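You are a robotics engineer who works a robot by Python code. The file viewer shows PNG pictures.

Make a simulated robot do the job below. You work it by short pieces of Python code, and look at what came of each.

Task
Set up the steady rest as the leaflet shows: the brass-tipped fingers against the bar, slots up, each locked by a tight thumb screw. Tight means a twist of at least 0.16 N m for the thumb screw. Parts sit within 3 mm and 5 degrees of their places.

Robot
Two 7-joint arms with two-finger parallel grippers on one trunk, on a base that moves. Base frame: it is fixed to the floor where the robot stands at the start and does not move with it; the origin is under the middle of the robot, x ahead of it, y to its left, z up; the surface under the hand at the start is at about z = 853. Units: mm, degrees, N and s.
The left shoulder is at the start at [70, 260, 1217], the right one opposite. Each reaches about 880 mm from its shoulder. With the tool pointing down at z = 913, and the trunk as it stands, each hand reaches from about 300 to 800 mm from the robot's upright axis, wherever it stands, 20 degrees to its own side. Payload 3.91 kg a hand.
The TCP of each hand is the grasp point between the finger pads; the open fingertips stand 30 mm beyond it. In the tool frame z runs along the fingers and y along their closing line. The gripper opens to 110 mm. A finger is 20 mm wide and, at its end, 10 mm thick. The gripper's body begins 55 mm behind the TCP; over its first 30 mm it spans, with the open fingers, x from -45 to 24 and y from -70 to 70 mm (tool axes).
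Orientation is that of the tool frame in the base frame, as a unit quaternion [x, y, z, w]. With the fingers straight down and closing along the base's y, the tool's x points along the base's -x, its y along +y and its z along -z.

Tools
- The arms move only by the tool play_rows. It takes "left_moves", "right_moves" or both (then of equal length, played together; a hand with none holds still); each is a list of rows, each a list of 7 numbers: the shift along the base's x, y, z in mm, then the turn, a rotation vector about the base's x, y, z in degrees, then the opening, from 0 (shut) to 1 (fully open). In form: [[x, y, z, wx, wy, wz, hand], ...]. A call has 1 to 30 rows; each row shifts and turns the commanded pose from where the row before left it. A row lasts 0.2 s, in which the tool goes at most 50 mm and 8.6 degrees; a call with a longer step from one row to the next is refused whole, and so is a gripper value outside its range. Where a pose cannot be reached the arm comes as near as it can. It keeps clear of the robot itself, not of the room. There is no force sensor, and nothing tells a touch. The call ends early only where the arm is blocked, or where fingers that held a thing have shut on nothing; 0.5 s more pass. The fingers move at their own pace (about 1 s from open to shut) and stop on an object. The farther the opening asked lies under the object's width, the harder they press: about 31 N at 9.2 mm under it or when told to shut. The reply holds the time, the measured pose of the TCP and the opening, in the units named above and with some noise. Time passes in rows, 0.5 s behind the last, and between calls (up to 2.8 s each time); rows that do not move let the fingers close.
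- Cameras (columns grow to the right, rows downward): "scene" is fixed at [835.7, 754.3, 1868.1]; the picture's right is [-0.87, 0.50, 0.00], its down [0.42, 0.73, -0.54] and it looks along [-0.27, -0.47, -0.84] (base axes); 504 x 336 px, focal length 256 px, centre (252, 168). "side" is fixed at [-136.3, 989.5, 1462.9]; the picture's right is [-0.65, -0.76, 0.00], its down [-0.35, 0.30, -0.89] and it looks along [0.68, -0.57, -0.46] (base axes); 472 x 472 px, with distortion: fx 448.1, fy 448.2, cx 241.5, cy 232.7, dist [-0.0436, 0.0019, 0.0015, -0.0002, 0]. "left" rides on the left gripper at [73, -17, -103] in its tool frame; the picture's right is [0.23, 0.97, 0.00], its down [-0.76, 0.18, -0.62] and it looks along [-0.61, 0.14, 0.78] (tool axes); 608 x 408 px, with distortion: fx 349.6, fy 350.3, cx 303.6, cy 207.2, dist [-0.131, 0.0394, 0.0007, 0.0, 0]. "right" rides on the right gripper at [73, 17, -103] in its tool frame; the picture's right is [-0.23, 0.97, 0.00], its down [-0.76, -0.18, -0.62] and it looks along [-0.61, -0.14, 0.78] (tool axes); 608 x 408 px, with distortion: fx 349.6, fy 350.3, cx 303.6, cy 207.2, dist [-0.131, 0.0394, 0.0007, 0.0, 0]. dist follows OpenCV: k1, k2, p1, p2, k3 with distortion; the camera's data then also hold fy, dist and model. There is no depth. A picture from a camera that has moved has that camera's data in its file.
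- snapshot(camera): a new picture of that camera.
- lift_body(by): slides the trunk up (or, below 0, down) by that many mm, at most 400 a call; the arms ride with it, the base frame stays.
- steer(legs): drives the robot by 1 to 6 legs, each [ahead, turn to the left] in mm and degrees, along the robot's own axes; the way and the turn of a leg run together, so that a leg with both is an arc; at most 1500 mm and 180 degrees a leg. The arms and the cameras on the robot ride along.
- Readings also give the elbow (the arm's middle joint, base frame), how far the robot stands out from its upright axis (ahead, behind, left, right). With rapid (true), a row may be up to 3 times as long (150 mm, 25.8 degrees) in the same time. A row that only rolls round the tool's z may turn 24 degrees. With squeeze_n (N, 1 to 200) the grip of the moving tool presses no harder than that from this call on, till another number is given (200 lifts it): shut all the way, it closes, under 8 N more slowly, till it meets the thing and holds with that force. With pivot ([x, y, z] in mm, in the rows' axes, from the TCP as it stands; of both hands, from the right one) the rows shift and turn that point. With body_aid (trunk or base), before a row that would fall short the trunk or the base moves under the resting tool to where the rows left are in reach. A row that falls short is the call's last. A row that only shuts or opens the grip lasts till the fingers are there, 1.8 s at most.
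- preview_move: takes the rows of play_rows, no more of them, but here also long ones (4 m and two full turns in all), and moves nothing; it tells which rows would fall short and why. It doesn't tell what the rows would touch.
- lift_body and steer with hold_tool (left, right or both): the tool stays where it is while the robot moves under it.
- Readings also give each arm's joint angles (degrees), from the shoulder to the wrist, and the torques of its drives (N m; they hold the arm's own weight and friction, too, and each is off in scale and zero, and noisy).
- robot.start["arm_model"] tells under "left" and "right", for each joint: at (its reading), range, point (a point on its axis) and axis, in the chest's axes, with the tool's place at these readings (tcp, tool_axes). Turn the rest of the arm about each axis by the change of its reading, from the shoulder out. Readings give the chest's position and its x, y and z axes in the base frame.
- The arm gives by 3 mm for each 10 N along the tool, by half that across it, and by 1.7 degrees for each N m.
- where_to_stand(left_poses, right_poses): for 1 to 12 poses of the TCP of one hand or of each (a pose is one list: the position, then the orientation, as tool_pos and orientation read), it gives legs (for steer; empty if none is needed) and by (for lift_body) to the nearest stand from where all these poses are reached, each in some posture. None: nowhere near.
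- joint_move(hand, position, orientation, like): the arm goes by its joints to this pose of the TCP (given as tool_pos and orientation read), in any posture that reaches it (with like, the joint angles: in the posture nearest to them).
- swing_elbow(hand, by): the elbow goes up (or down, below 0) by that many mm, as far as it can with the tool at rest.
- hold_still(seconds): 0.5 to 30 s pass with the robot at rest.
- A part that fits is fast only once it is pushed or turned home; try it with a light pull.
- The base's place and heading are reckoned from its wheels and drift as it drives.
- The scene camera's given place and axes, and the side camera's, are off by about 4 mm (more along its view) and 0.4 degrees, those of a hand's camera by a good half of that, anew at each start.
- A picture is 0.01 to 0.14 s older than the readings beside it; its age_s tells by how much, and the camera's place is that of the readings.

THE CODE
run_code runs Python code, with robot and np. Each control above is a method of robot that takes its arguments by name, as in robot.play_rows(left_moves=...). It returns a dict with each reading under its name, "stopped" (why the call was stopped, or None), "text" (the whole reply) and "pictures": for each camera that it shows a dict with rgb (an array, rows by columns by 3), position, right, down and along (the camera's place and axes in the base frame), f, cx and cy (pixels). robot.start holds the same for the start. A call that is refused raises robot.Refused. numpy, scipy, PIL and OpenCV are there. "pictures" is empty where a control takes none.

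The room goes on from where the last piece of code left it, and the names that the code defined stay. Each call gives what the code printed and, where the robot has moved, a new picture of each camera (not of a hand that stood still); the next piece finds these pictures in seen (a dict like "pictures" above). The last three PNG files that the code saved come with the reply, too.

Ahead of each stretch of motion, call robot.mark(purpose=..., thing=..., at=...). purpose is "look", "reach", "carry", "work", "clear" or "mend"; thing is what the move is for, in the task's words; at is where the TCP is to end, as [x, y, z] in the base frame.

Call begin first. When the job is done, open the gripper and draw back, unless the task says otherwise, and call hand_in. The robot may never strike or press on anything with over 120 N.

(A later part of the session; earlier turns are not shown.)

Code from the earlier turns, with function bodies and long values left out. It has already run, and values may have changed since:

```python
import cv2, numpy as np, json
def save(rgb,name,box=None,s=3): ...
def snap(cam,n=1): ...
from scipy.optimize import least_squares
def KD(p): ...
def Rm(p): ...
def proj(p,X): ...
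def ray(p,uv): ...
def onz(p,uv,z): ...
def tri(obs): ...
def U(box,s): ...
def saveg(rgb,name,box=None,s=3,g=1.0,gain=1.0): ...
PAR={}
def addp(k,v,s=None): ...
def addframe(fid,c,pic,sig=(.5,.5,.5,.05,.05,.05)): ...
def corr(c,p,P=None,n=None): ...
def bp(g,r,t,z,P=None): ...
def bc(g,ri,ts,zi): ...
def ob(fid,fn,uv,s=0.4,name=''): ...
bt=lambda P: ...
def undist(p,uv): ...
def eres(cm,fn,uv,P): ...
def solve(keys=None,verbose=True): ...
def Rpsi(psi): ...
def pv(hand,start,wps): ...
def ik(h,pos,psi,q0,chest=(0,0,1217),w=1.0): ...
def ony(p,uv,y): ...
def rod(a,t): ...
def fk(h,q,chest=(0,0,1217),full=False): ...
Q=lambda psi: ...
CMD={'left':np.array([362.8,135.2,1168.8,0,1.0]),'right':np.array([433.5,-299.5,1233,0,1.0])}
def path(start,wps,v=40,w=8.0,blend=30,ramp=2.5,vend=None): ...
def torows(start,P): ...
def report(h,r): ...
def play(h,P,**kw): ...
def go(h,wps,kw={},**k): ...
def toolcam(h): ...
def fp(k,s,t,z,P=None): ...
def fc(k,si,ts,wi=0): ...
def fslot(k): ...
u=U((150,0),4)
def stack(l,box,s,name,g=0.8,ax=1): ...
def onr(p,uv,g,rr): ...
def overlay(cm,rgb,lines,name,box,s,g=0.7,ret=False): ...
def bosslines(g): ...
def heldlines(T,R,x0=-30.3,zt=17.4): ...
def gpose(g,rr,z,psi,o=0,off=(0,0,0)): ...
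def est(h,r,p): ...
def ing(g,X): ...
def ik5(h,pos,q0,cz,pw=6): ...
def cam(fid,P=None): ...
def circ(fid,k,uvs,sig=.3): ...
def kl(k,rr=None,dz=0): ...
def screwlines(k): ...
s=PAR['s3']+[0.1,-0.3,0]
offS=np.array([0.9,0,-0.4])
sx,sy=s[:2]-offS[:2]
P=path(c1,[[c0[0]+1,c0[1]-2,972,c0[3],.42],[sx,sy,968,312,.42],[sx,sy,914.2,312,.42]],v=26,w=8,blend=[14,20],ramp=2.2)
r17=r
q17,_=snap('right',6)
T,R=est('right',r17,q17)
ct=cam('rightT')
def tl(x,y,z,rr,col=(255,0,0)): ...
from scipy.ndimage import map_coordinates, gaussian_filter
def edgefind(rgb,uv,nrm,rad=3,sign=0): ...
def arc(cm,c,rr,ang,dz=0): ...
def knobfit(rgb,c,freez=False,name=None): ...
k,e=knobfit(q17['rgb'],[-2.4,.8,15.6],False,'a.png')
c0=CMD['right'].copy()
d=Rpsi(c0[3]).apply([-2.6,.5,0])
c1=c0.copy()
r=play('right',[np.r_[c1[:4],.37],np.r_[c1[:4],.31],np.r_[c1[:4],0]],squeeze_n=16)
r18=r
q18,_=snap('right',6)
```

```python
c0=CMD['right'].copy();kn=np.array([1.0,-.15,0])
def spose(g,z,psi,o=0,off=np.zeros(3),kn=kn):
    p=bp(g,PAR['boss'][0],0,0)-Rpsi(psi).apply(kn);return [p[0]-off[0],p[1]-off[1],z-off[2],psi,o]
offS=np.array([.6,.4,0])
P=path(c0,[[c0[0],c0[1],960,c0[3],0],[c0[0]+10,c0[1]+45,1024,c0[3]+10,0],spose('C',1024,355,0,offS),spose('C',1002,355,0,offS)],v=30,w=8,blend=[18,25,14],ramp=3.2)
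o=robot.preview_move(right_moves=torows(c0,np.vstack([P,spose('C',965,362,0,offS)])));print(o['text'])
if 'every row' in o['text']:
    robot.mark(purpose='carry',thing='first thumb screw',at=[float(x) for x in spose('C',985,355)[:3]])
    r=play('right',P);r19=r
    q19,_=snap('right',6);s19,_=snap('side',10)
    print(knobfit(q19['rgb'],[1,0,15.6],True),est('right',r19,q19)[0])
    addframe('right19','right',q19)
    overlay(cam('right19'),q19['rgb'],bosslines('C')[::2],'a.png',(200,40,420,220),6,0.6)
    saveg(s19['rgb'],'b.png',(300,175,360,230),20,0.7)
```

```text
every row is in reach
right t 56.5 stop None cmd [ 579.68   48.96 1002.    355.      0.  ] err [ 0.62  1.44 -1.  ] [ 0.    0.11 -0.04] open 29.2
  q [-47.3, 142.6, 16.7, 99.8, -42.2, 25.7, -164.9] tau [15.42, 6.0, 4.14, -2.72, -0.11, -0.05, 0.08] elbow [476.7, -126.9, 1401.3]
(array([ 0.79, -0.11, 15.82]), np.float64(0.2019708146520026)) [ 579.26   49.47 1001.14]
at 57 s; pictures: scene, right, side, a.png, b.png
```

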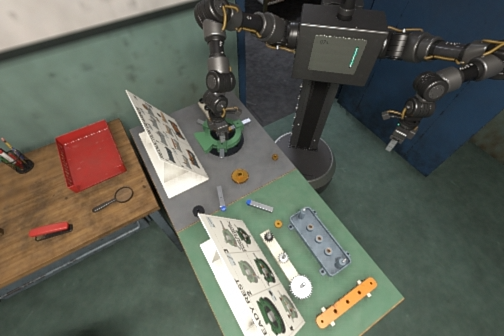

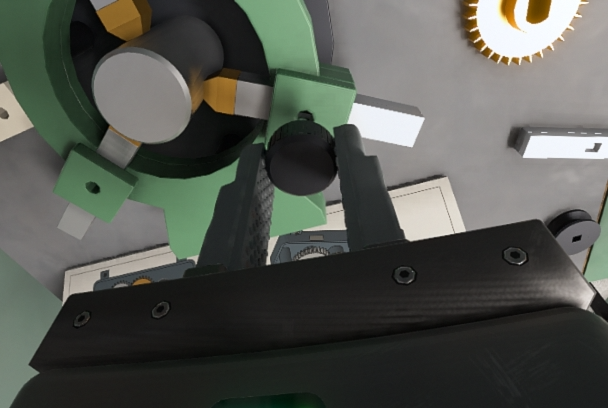

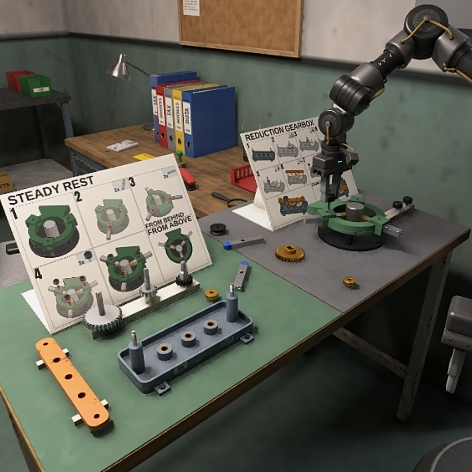

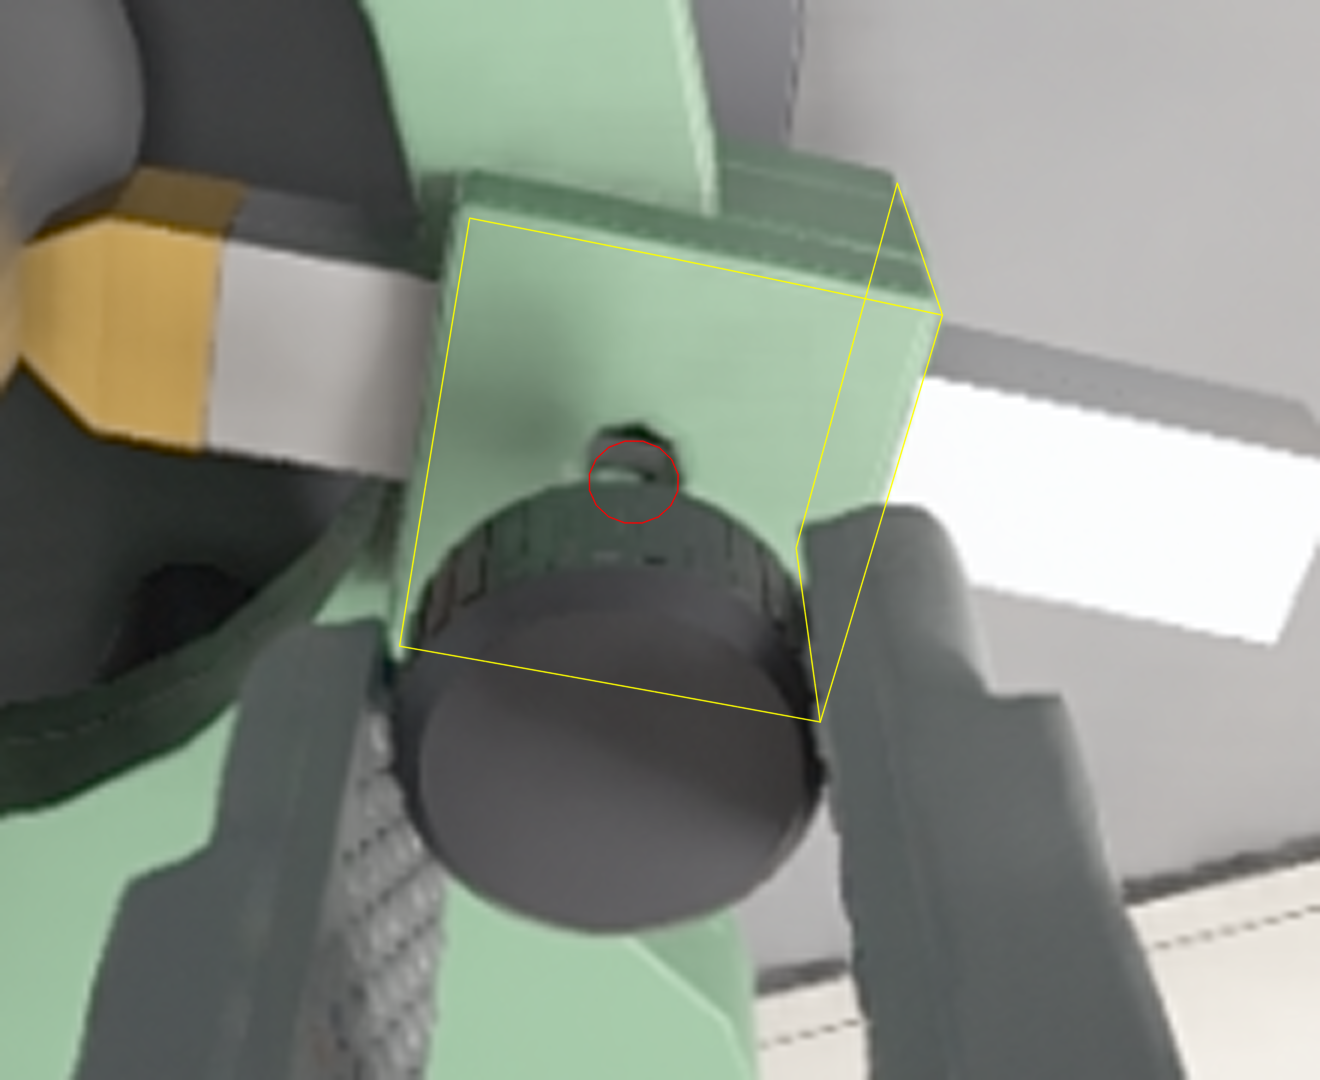

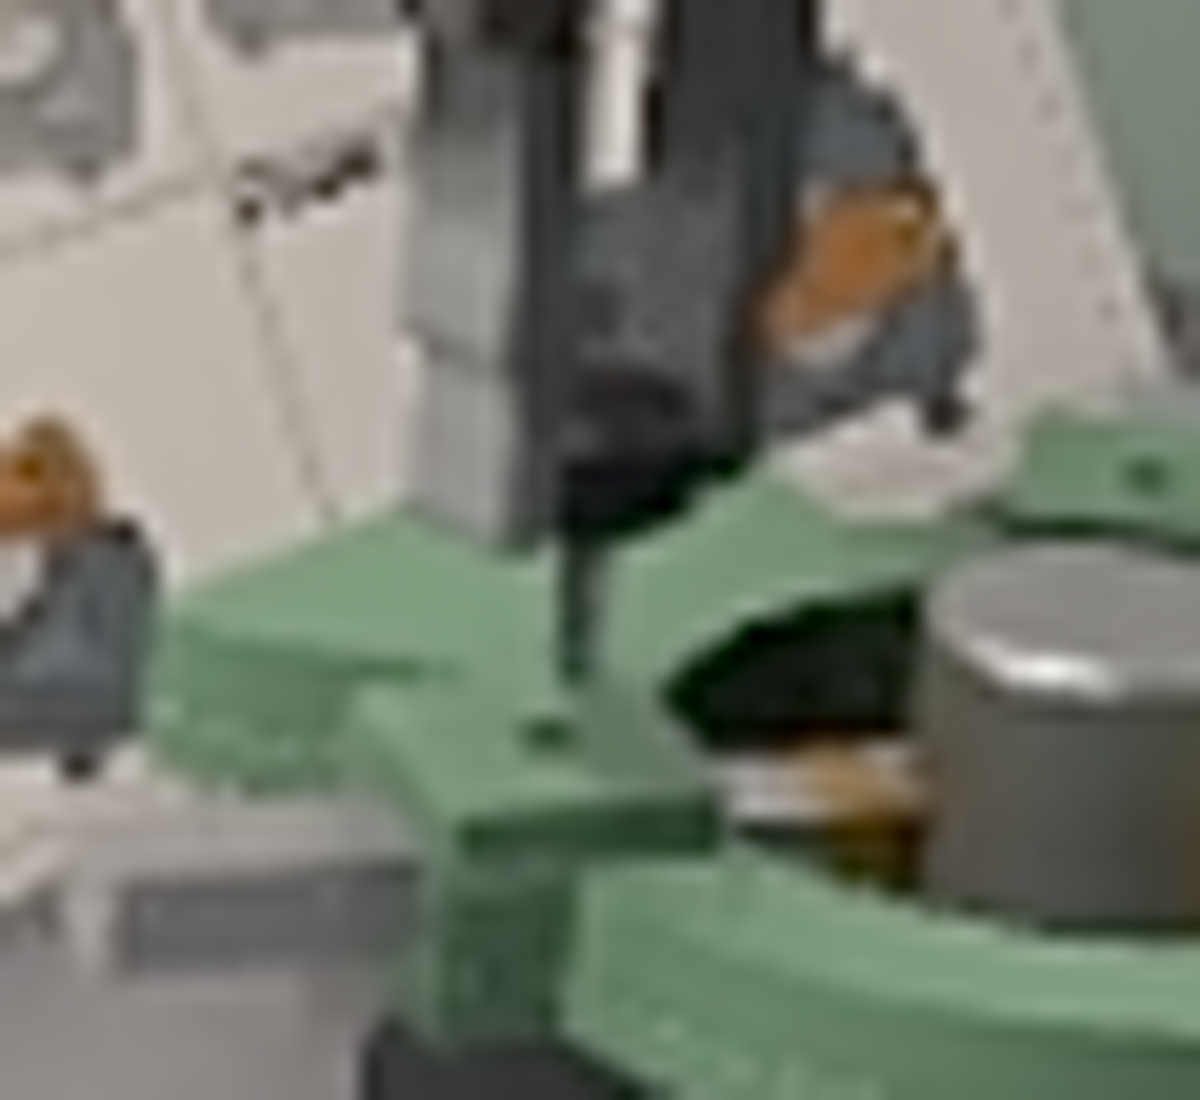

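```python
v=U((200,40),6)
for fn,q in((bc('C',0,0,4),(635,467)),(bc('C',2,1,4),(461,207)),(bc('C',1,1,4),(937,307))):ob('right19',fn,v(*q),.5)
ob('right19',bc('B',0,0,4),[92.7,187.0],.6)
solve(verbose=False)
for k_ in('odo','m_right','ring','boss','n_right19','zt'):print(k_,PAR[k_])
def intool(fid,X):
    c1=cam(fid);c2=cam('rightT');return c2['position']+Rm(c2).T@(Rm(c1)@(X-c1['position']))
def fromtool(fid,X):
    c2=cam(fid);c1=cam('rightT');return c2['position']+Rm(c2).T@(Rm(c1)@(np.array(X,float)-c1['position']))
hole=lambda g:bc(g,0,0,4)(PAR)
print('hole in tool',intool('right19',hole('C')))
ct=cam('rightT')
overlay(ct,q19['rgb'],[tl(.85,-.1,56,3),tl(.85,-.1,30.5,15)],'a.png',(285,100,325,135),28,0.7)
saveg(q19['rgb'],'b.png',(285,100,325,135),28,0.7)
L=[([fromtool('right19',p) for p in tl(.85,-.1,z,rr)[0]],(255,0,0)) for z,rr in((15.8,13),(30.8,15),(58,3))]
overlay(cam('side0'),s19['rgb'],L+bosslines('C')[2:],'c.png',(315,190,345,218),36,0.8)
```

```text
odo [ 1.82 -1.28 -0.89]
m_right [ 0.67 -0.93 -4.72 -0.17 -0.02  0.01]
ring [538.3  -21.79 180.22]
boss [ 81.9  104.33  63.8   20.48  81.62  44.66]
n_right19 [ 0.25  0.57  0.13 -0.02  0.01 -0.01]
zt [853.11]
hole in tool [ 0.17  1.09 66.62]
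at 57 s; pictures: a.png, b.png, c.png
```

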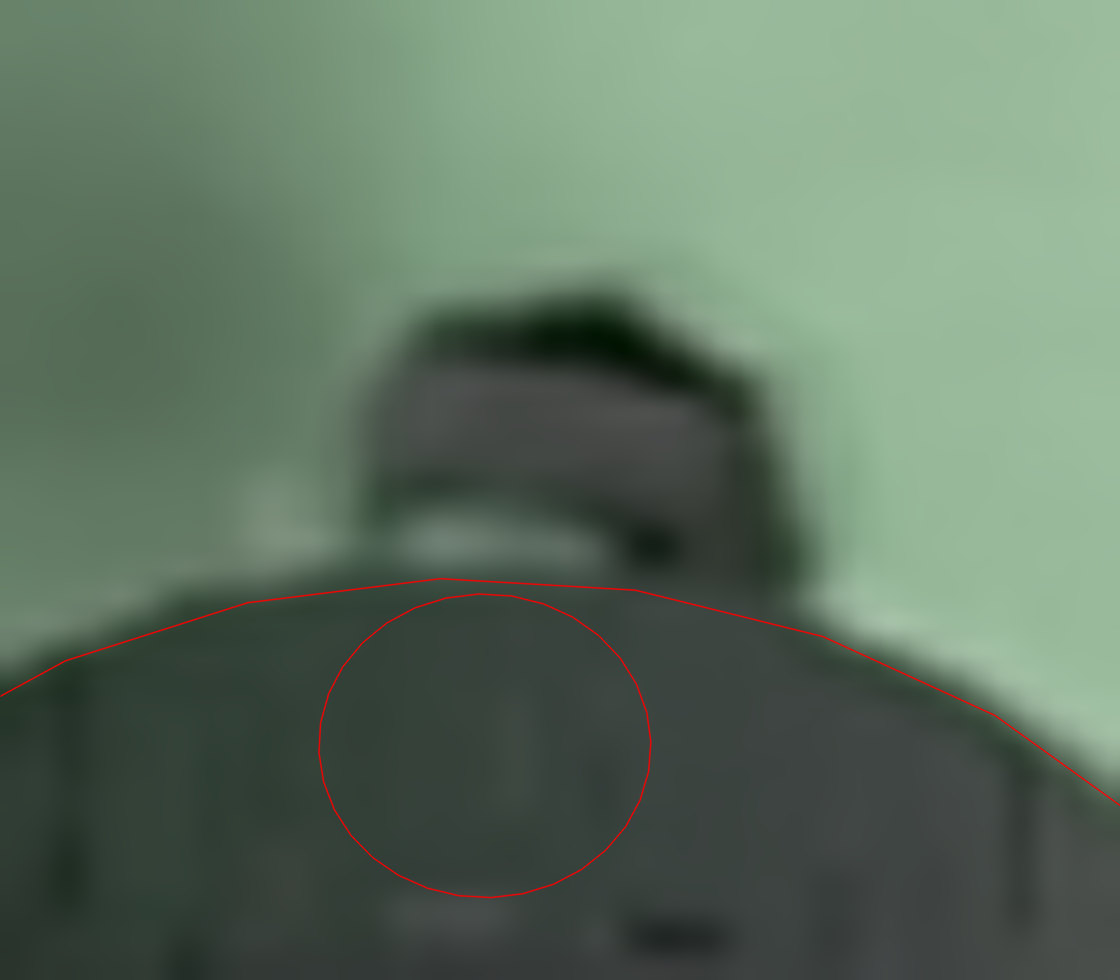

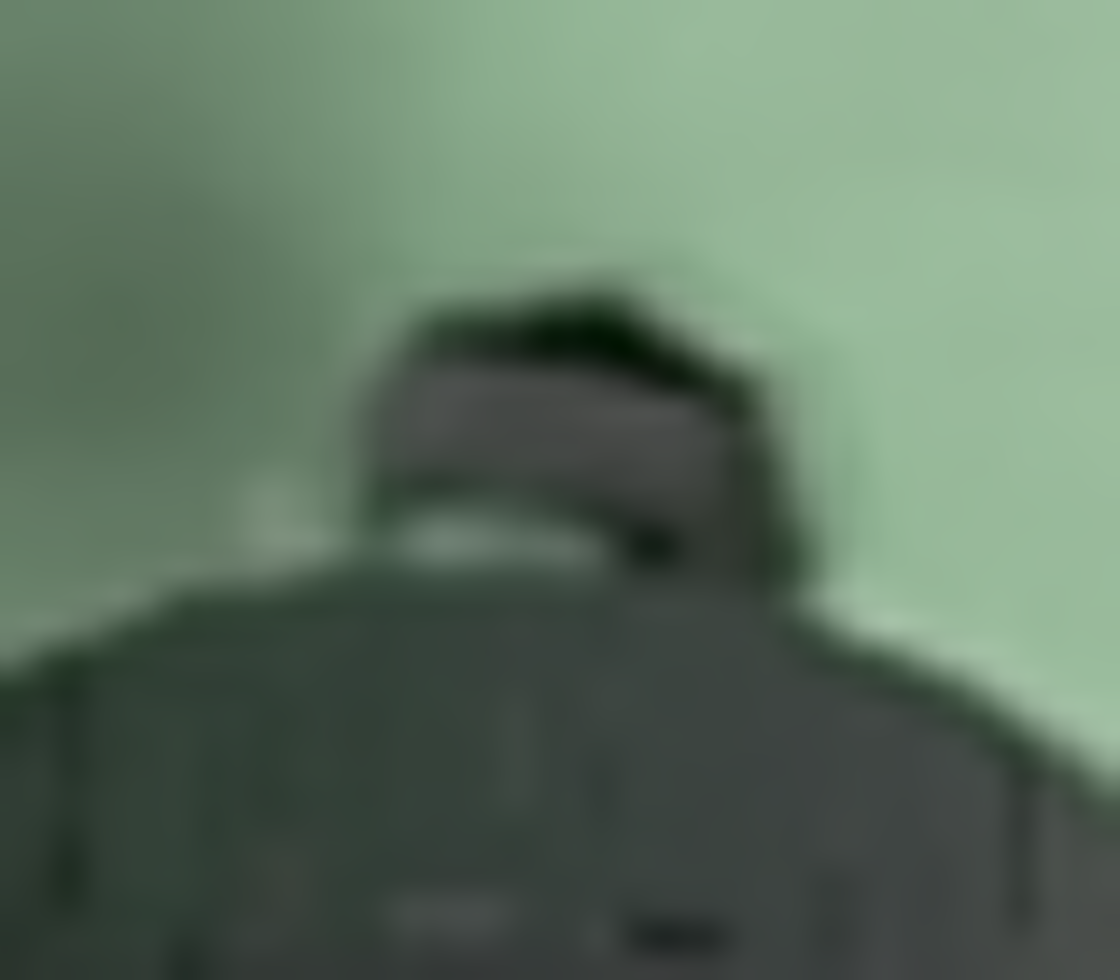

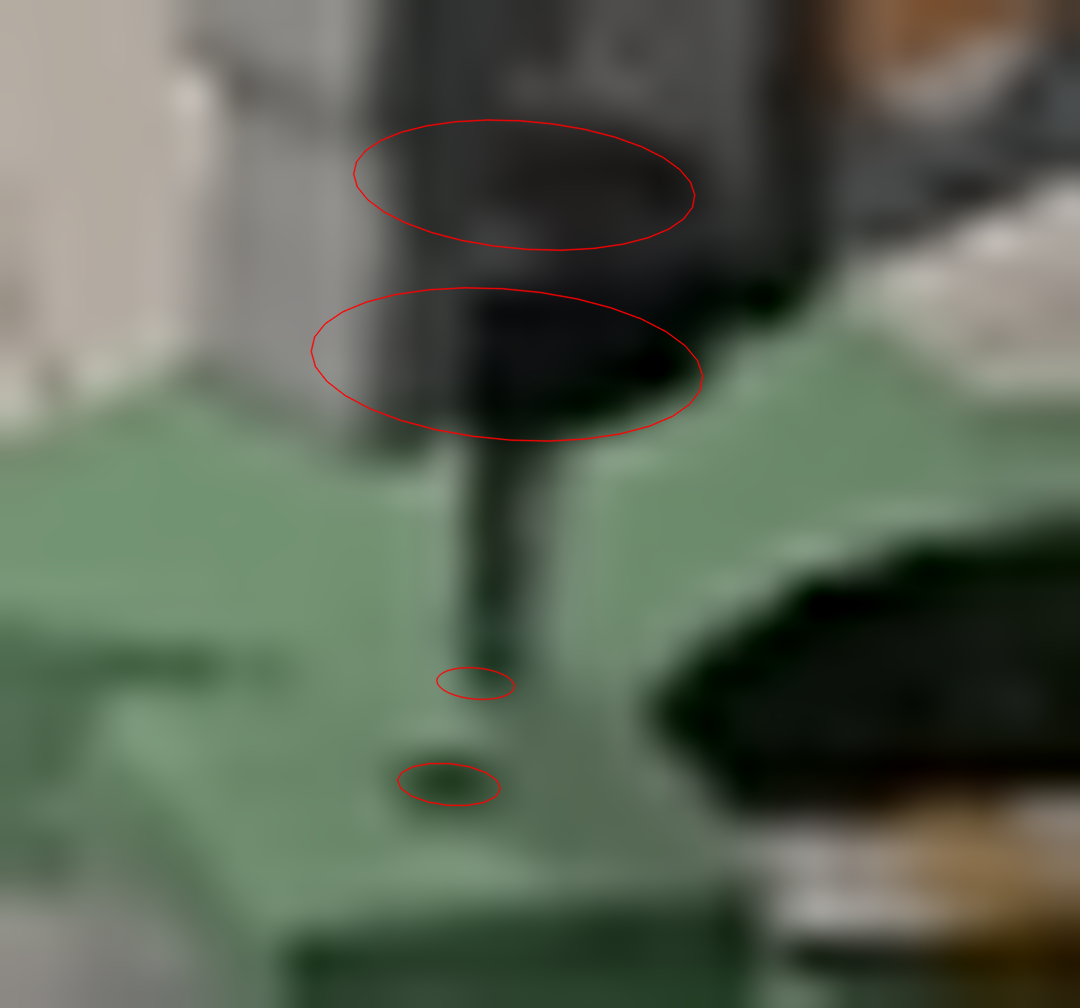

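```python
w1=U((285,100),28);w2=U((315,190),36)
X,res=tri([(cam('right19'),w1(505,490+150)),(cam('side0'),w2(502,670))]);tipT=intool('right19',X);print('tip in tool',tipT,res)
hT=intool('right19',hole('C'))
c0=CMD['right'].copy();Rc=Rpsi(c0[3])
tipT=np.array([2.7,0.4,56.5])
d=Rc.apply([hT[0]-tipT[0],hT[1]-tipT[1],0]);gap=hT[2]-tipT[2]
P=[np.r_[c0[:3]+d*f_+[0,0,-dz],c0[3],0] for f_,dz in((.7,2),(1,5),(1,8),(1,gap+.5),(1,gap+3),(1,gap+5))]
robot.mark(purpose='carry',thing='first thumb screw',at=[float(x) for x in P[-1][:3]])
r=play('right',P);r20=r
q20,_=snap('right',6);s20,_=snap('side',10)
print(knobfit(q20['rgb'],[1,0,15.6],True),est('right',r20,q20)[0])
addframe('right20','right',q20)
overlay(cam('right20'),q20['rgb'],bosslines('C')[::2],'a.png',(200,40,420,220),6,0.6)
stack([s19['rgb'],s20['rgb']],(312,185,348,222),19,'b.png')
```

```text
tip in tool [ 3.13  0.8  55.36] [-0.04 -0.04 -0.28 -0.13]
right t 58.0 stop None cmd [582.26  49.43 986.88 355.     0.  ] err [ 1.64 -0.53  5.02] [-0.12 -0.22 -0.16] open 29.2
  q [-49.0, 142.8, 16.7, 98.7, -41.4, 24.9, -164.9] tau [10.95, 5.71, 3.38, -1.44, 0.4, 0.24, 0.09] elbow [475.9, -119.7, 1397.2]
(array([ 1.51,  0.1 , 14.62]), np.float64(0.20173557315298485)) [583.11  49.06 992.11]
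at 58 s; pictures: scene, right, side, a.png, b.png
```

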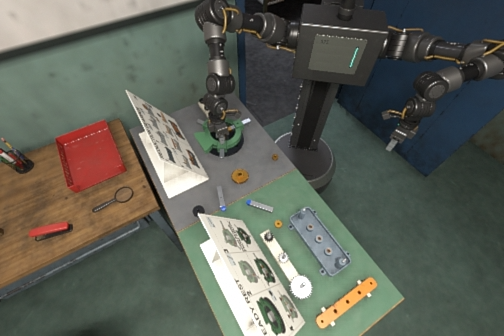

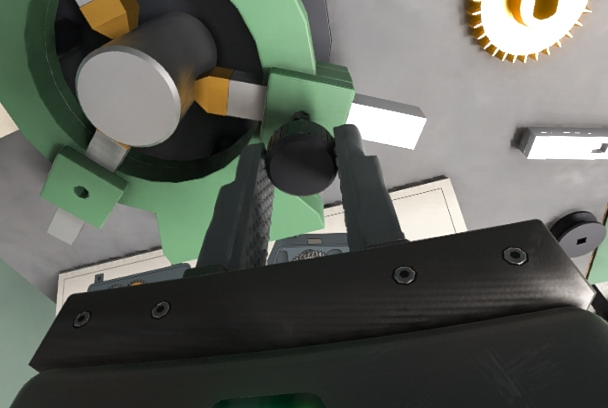

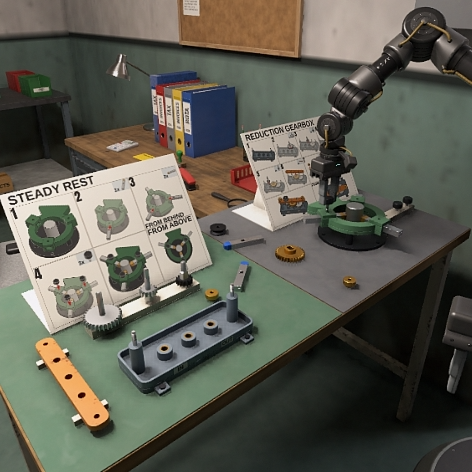

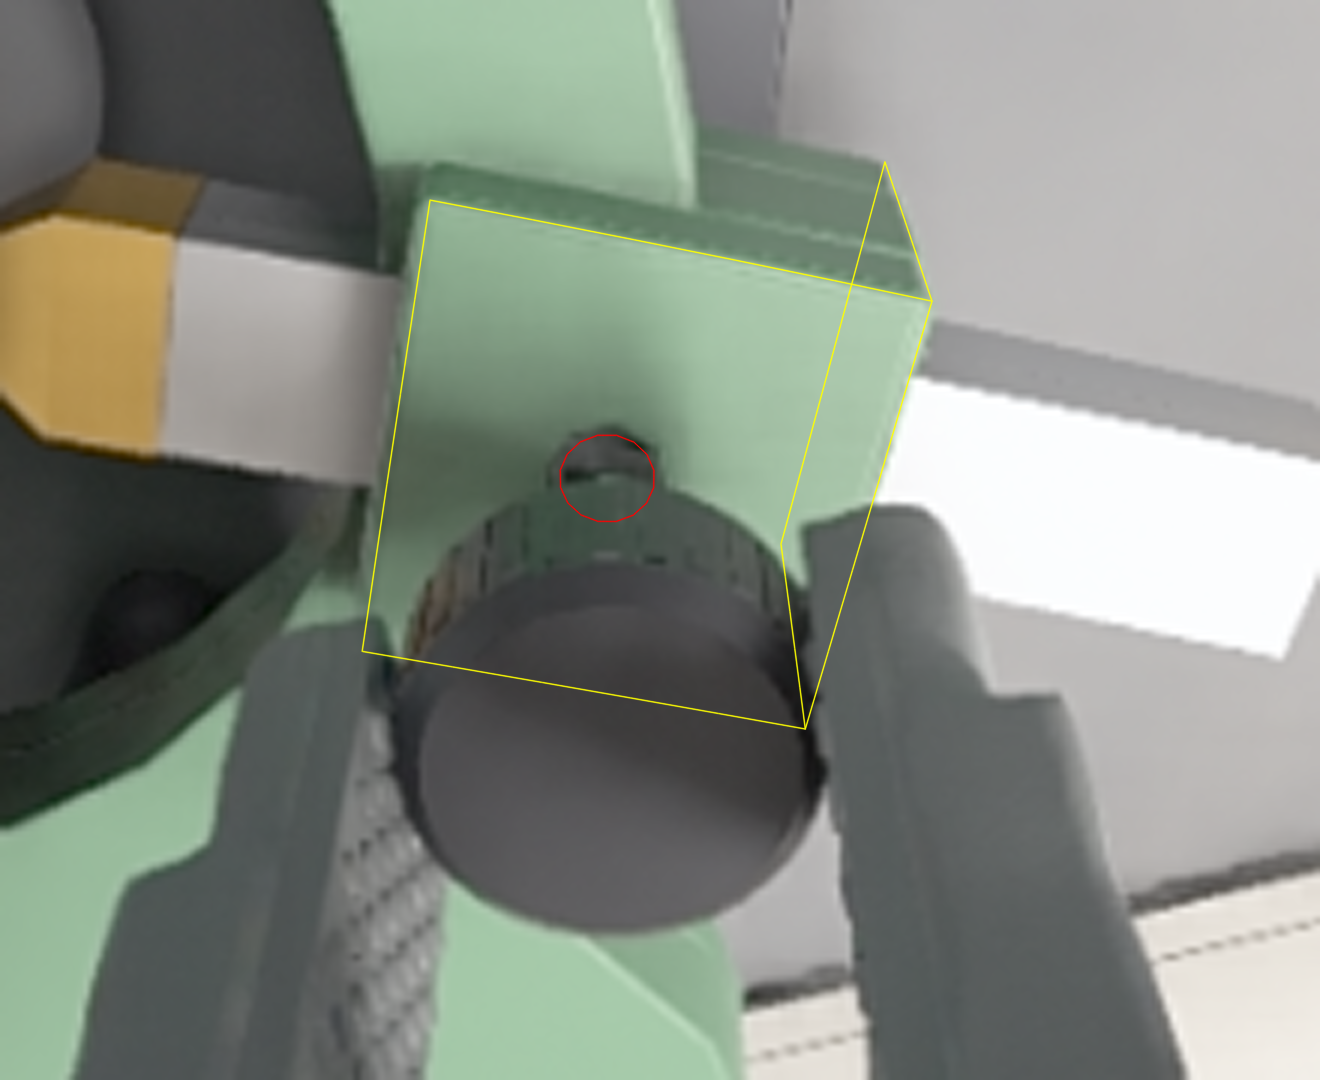

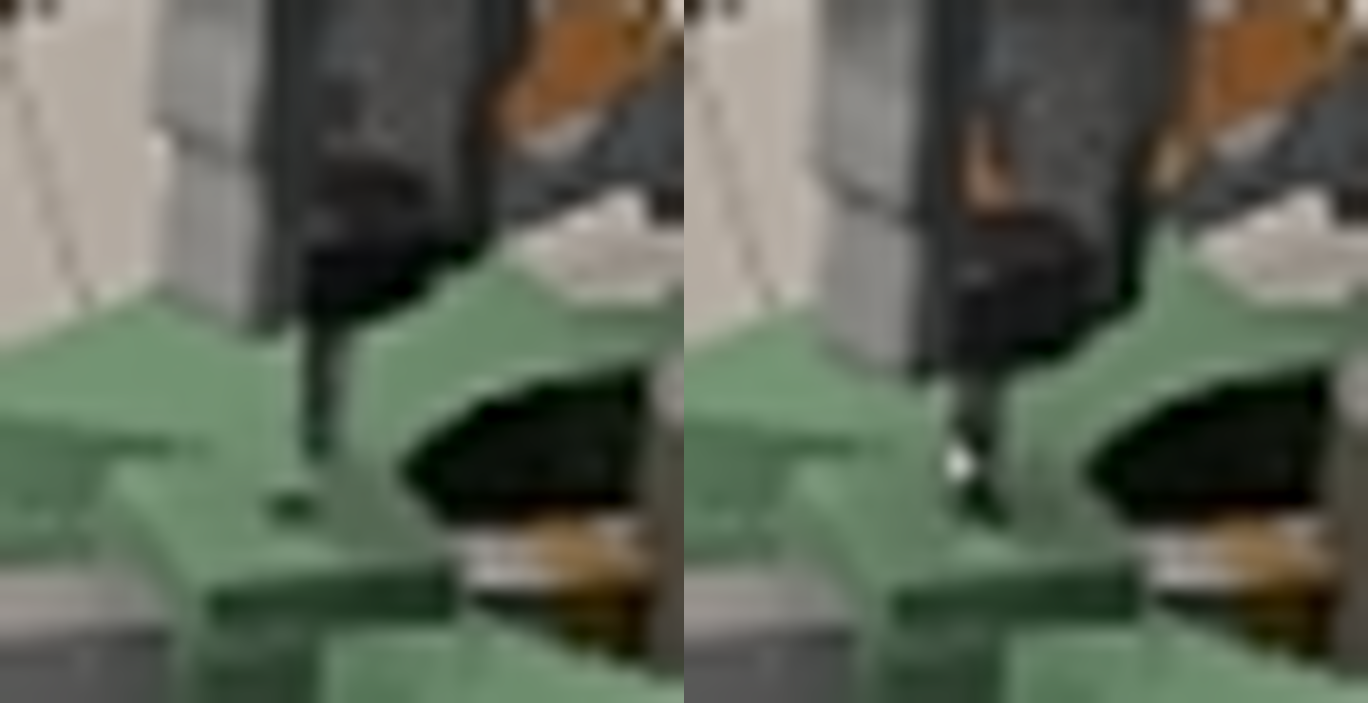

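```python
stack([q19['rgb'],q20['rgb']],(285,100,320,135),20,'a.png',0.7)
v=U((200,40),6)
for fn,q in((bc('C',0,0,4),(606,473)),(bc('C',2,1,4),(423,194)),(bc('C',1,1,4),(936,300))):ob('right20',fn,v(*q),.5)
ob('right20',bc('B',0,0,4),[80.7,192.0],.6)
solve(['n_right20'],verbose=True)
print(intool('right20',hole('C')))
ct=cam('rightT')
for z in(55,57.4):print(z,onz(ct,v(612,473),z))
```

```text
rms 0.8660172228453701 369
n_right20 [ 0.1   0.15  0.48 -0.01  0.    0.  ] +- [0.21 0.22 0.39 0.05 0.05 0.05]
[ 4.48  0.06 57.1 ]
55 [ 5.49  0.85 55.  ]
57.4 [ 4.44  0.59 57.4 ]
at 58 s; pictures: a.png
```

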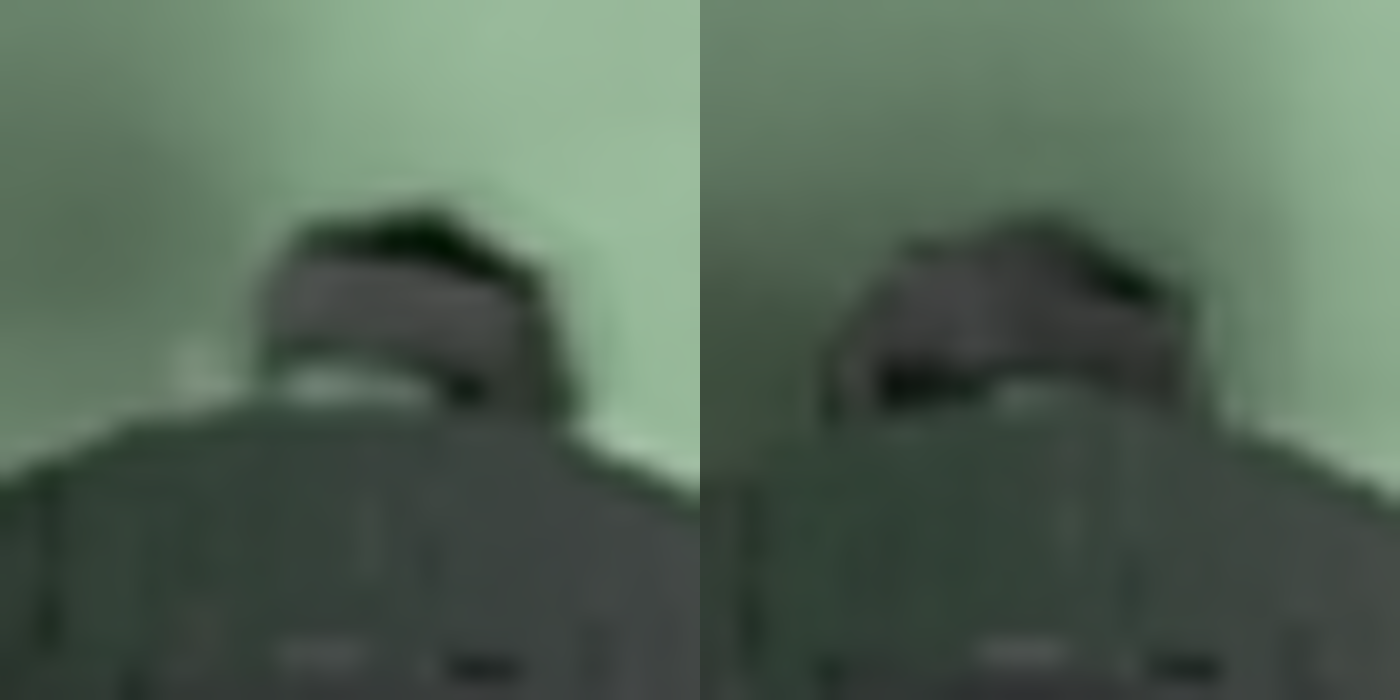

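```python
c0=CMD['right'].copy()
P=[[c0[0],c0[1],990.5,355,0],[c0[0]-.5,c0[1],992.3,355,0],[580.5,49.6,992.2,355,0],[579.7,49.75,991.6,355,0],[579.7,49.75,990,355,0],[579.7,49.75,987.5,355,0]]
robot.mark(purpose='mend',thing='first thumb screw',at=P[-1][:3])
r=play('right',P);r21=r
q21,_=snap('right',6);s21,_=snap('side',10)
print(knobfit(q21['rgb'],[1,0,15.6],True),est('right',r21,q21)[0])
addframe('right21','right',q21)
overlay(cam('right21'),q21['rgb'],bosslines('C')[::2],'a.png',(200,40,420,220),6,0.6)
stack([s20['rgb'],s21['rgb']],(312,185,348,222),19,'b.png')
```

```text
right t 59.4 stop None cmd [579.7   49.75 987.5  355.     0.  ] err [ 1.2   0.25 -0.8 ] [-0.11  0.12  0.07] open 29.2
  q [-49.3, 142.6, 16.6, 99.2, -41.0, 24.6, -164.7] tau [15.19, 5.5, 4.28, -2.55, -0.03, -0.1, 0.08] elbow [479.7, -122.7, 1393.5]
(array([ 1.83,  0.09, 14.15]), np.float64(0.15500699730300502)) [580.38  49.98 987.  ]
at 59 s; pictures: scene, right, side, a.png, b.png
```

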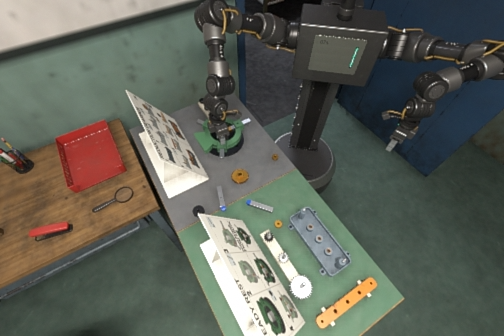

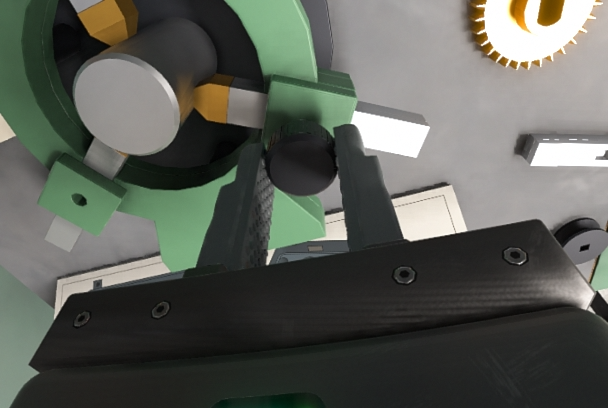

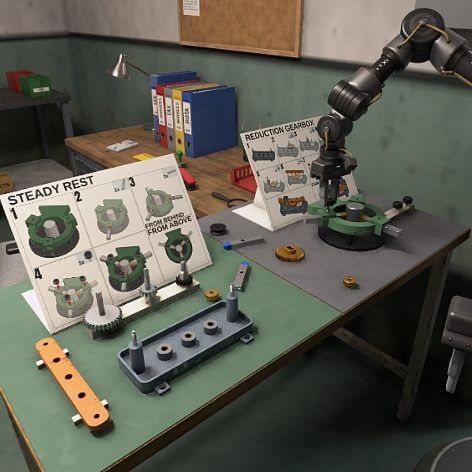

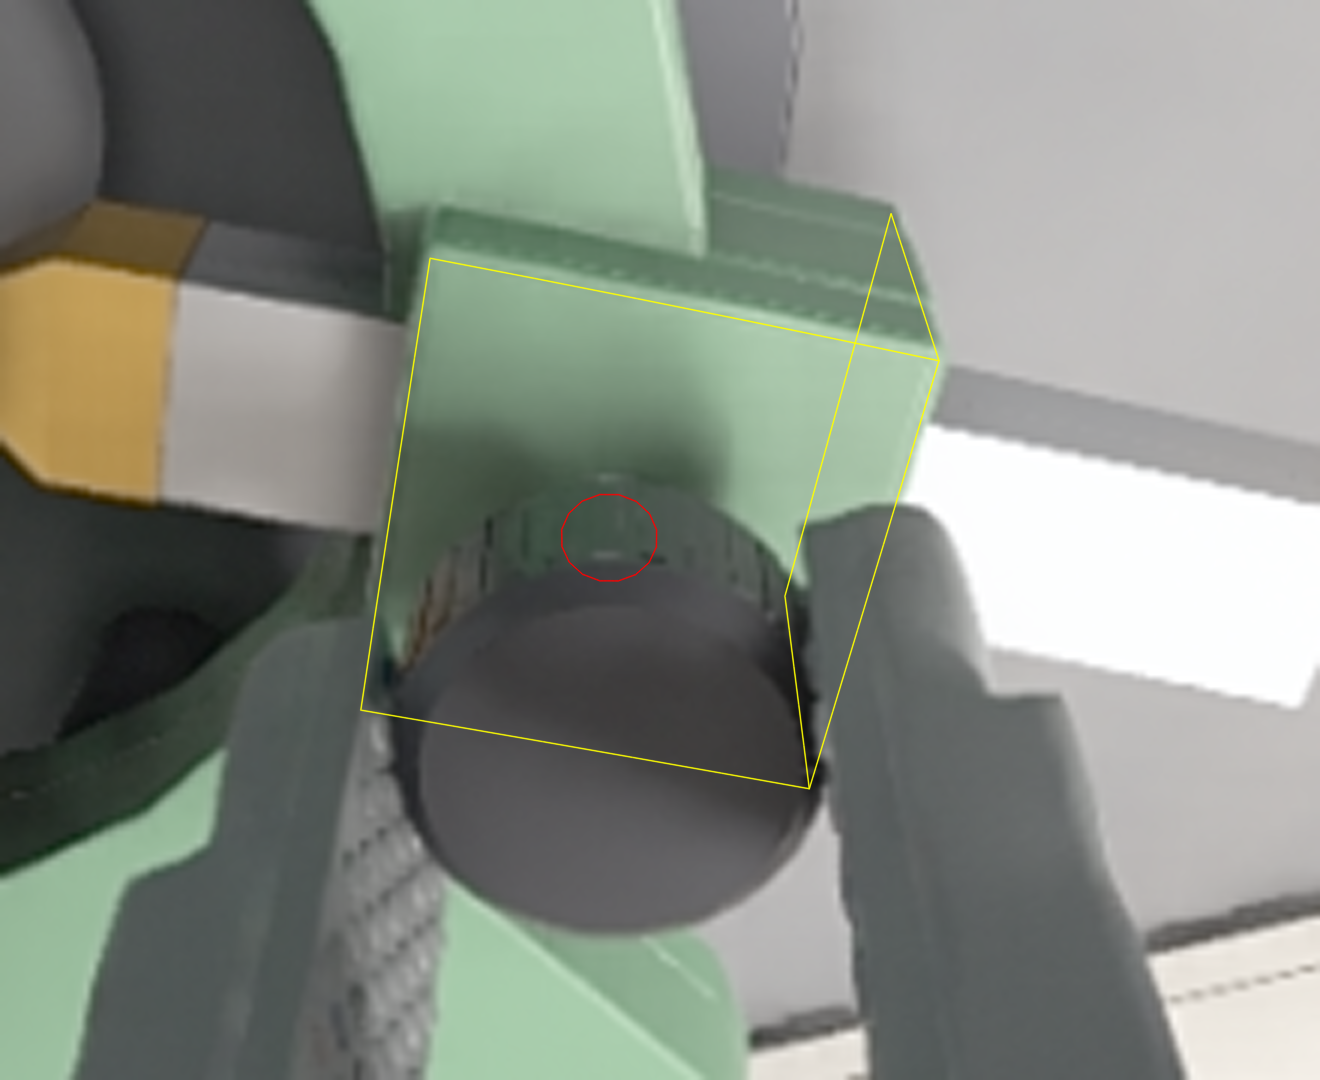

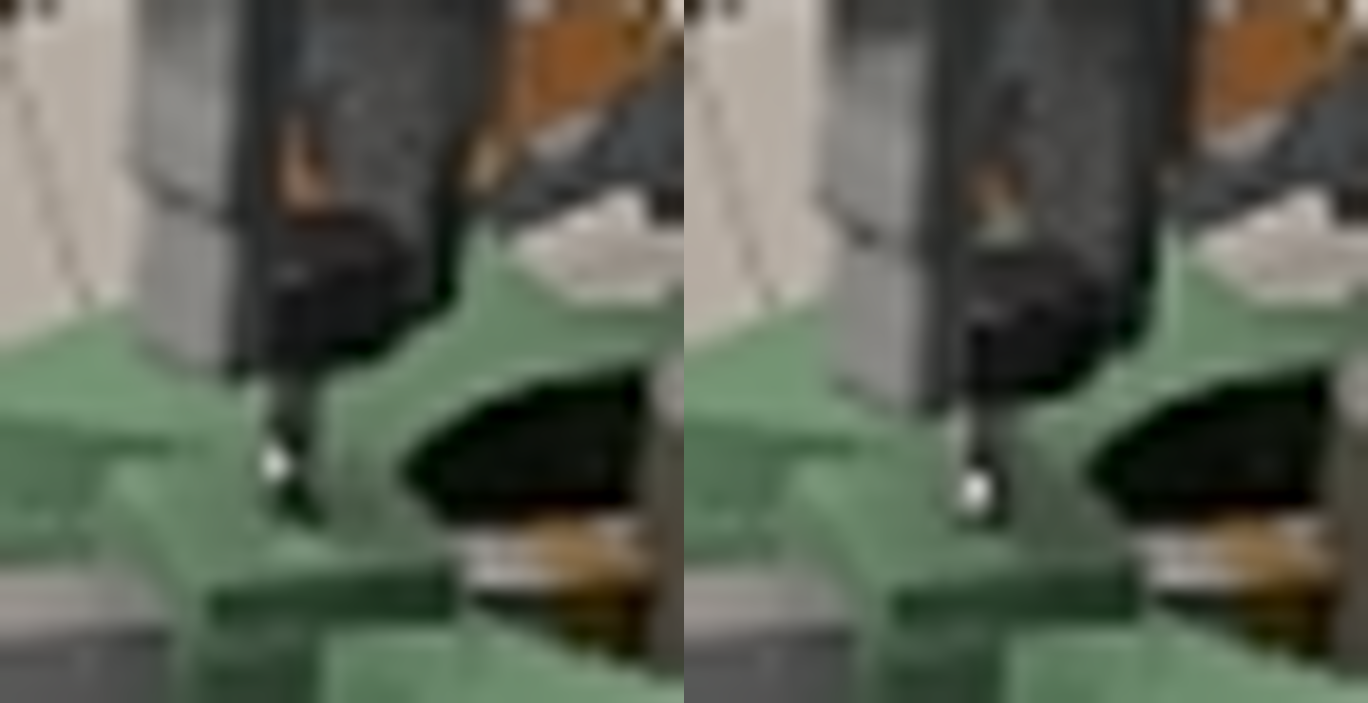

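```python
P=[[579.6,49.6,z,355,0] for z in(985.5,983,981)]
robot.mark(purpose='work',thing='first thumb screw',at=P[-1][:3])
r=play('right',P);r22=r
q22,_=snap('right',6)
print(knobfit(q22['rgb'],[1,0,15.6],True),est('right',r22,q22)[0])
print([l for l in r['text'].split('\n') if 'allow' in l])
```

```text
right t 60.4 stop None cmd [579.6  49.6 981.  355.    0. ] err [ 1.3  0.  -0.4] [-0.11  0.12  0.07] open 29.2
  q [-50.0, 142.5, 16.7, 99.3, -40.5, 23.8, -164.5] tau [15.84, 5.52, 4.03, -2.75, -0.02, -0.06, 0.1] elbow [480.9, -122.6, 1390.7]
(array([ 1.92,  0.15, 14.03]), np.float64(0.19548574300140556)) [580.4   49.59 980.81]
["right joints allow a turn about the tool's z of: [340.0, -10.0]"]
at 60 s; pictures: scene, right, side
```

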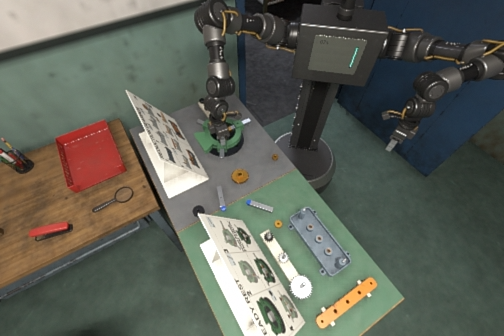

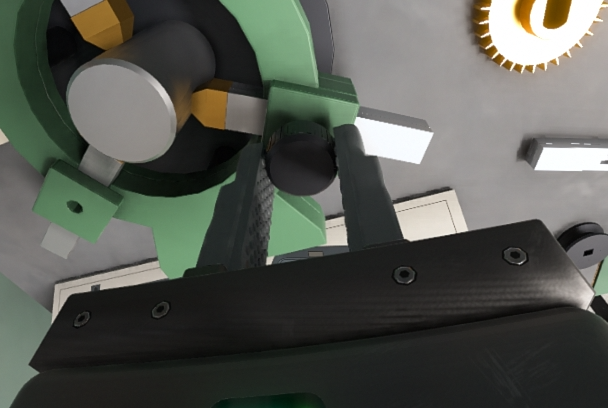

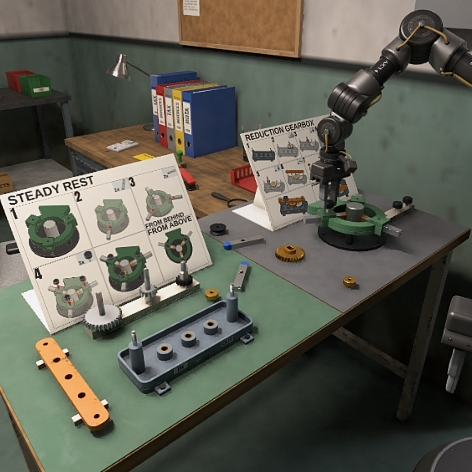

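```python
ct=cam('rightT');print('slot floor corner',[(z,onz(ct,u(496,389),z)) for z in(17.3,20,22,24)])
P=[[579.6,49.6,z,355,0] for z in(978.7,976.5)]
r=play('right',P);r23=r
q23,_=snap('right',6)
print(knobfit(q23['rgb'],[1,0,15.6],True),est('right',r23,q23)[0])
```

```text
slot floor corner [(17.3, array([32.76, -3.01, 17.3 ])), (20, array([31.81, -3.48, 20.  ])), (22, array([31.1 , -3.83, 22.  ])), (24, array([30.4 , -4.18, 24.  ]))]
right t 61.0 stop None cmd [579.6  49.6 976.5 355.    0. ] err [ 1.7 -1.3  2.4] [-0.11  0.   -0.04] open 29.2
  q [-50.3, 142.6, 16.7, 99.1, -40.4, 23.8, -164.5] tau [12.11, 5.77, 3.9, -1.32, 0.49, 0.3, 0.06] elbow [478.6, -120.9, 1388.7]
(array([ 0.59, -0.07, 15.97]), np.float64(0.23397324783949794)) [581.23  48.84 979.68]
at 61 s; pictures: scene, side
```

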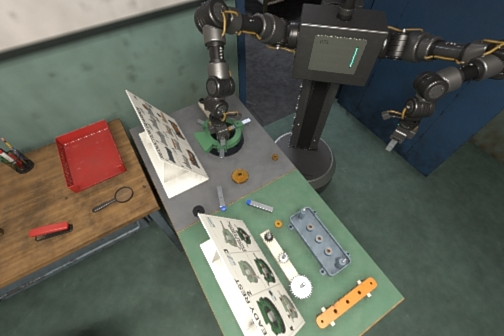

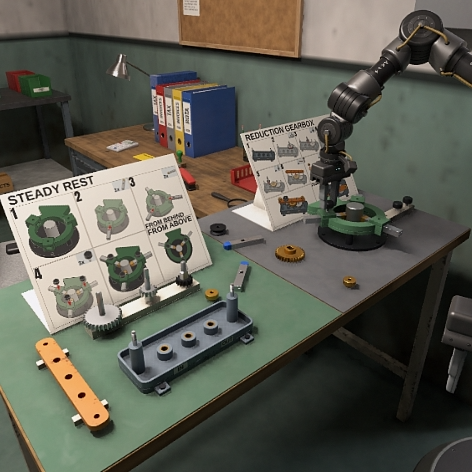

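```python
def roll(c0,dpsi,dz=0,kn=np.zeros(3),o=None,w=23.5,dxy=(0,0)):
    n=1
    while True:
        k=np.arange(n)+.5;pr=np.minimum(1,np.minimum(k,n-k)/1.4+.15)
        if pr.sum()*w>=abs(dpsi):break
        n+=1
    s=np.cumsum(pr)/pr.sum();ctr=c0[:3]+Rpsi(c0[3]).apply(kn)
    return np.array([np.r_[ctr-Rpsi(c0[3]+dpsi*t).apply(kn)+np.array([dxy[0],dxy[1],0])*min(1,3*t)+[0,0,dz*t],c0[3]+dpsi*t,c0[4] if o is None else o] for t in s])
c0=CMD['right'].copy()
robot.mark(purpose='work',thing='first thumb screw',at=[float(x) for x in c0[:3]])
try:
    r=play('right',roll(c0,-325,0,np.array([1.0,0,0])));r24=r
    q24,_=snap('right',6);s24,_=snap('side',8)
    print(knobfit(q24['rgb'],[1,0,15.6],True,'a.png'),est('right',r24,q24)[0])
    stack([s21['rgb'],s24['rgb']],(312,185,348,222),19,'b.png')
except robot.Refused as ex: print('refused',ex)
```

```text
right t 64.4 stop None cmd [579.47  50.19 976.5   30.     0.  ] err [1.53 0.71 2.1 ] [ 0.06 -0.22  0.02] open 29.2
  q [-60.3, 131.1, 43.5, 96.3, -64.8, 16.4, 151.7] tau [12.25, 4.4, 5.13, -0.57, -0.13, 0.38, 0.11] elbow [508.2, -164.9, 1327.8]
(array([ 1.45,  0.11, 14.06]), np.float64(0.07936204168348218)) [580.48  50.24 978.39]
at 64 s; pictures: scene, right, side, a.png, b.png
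```

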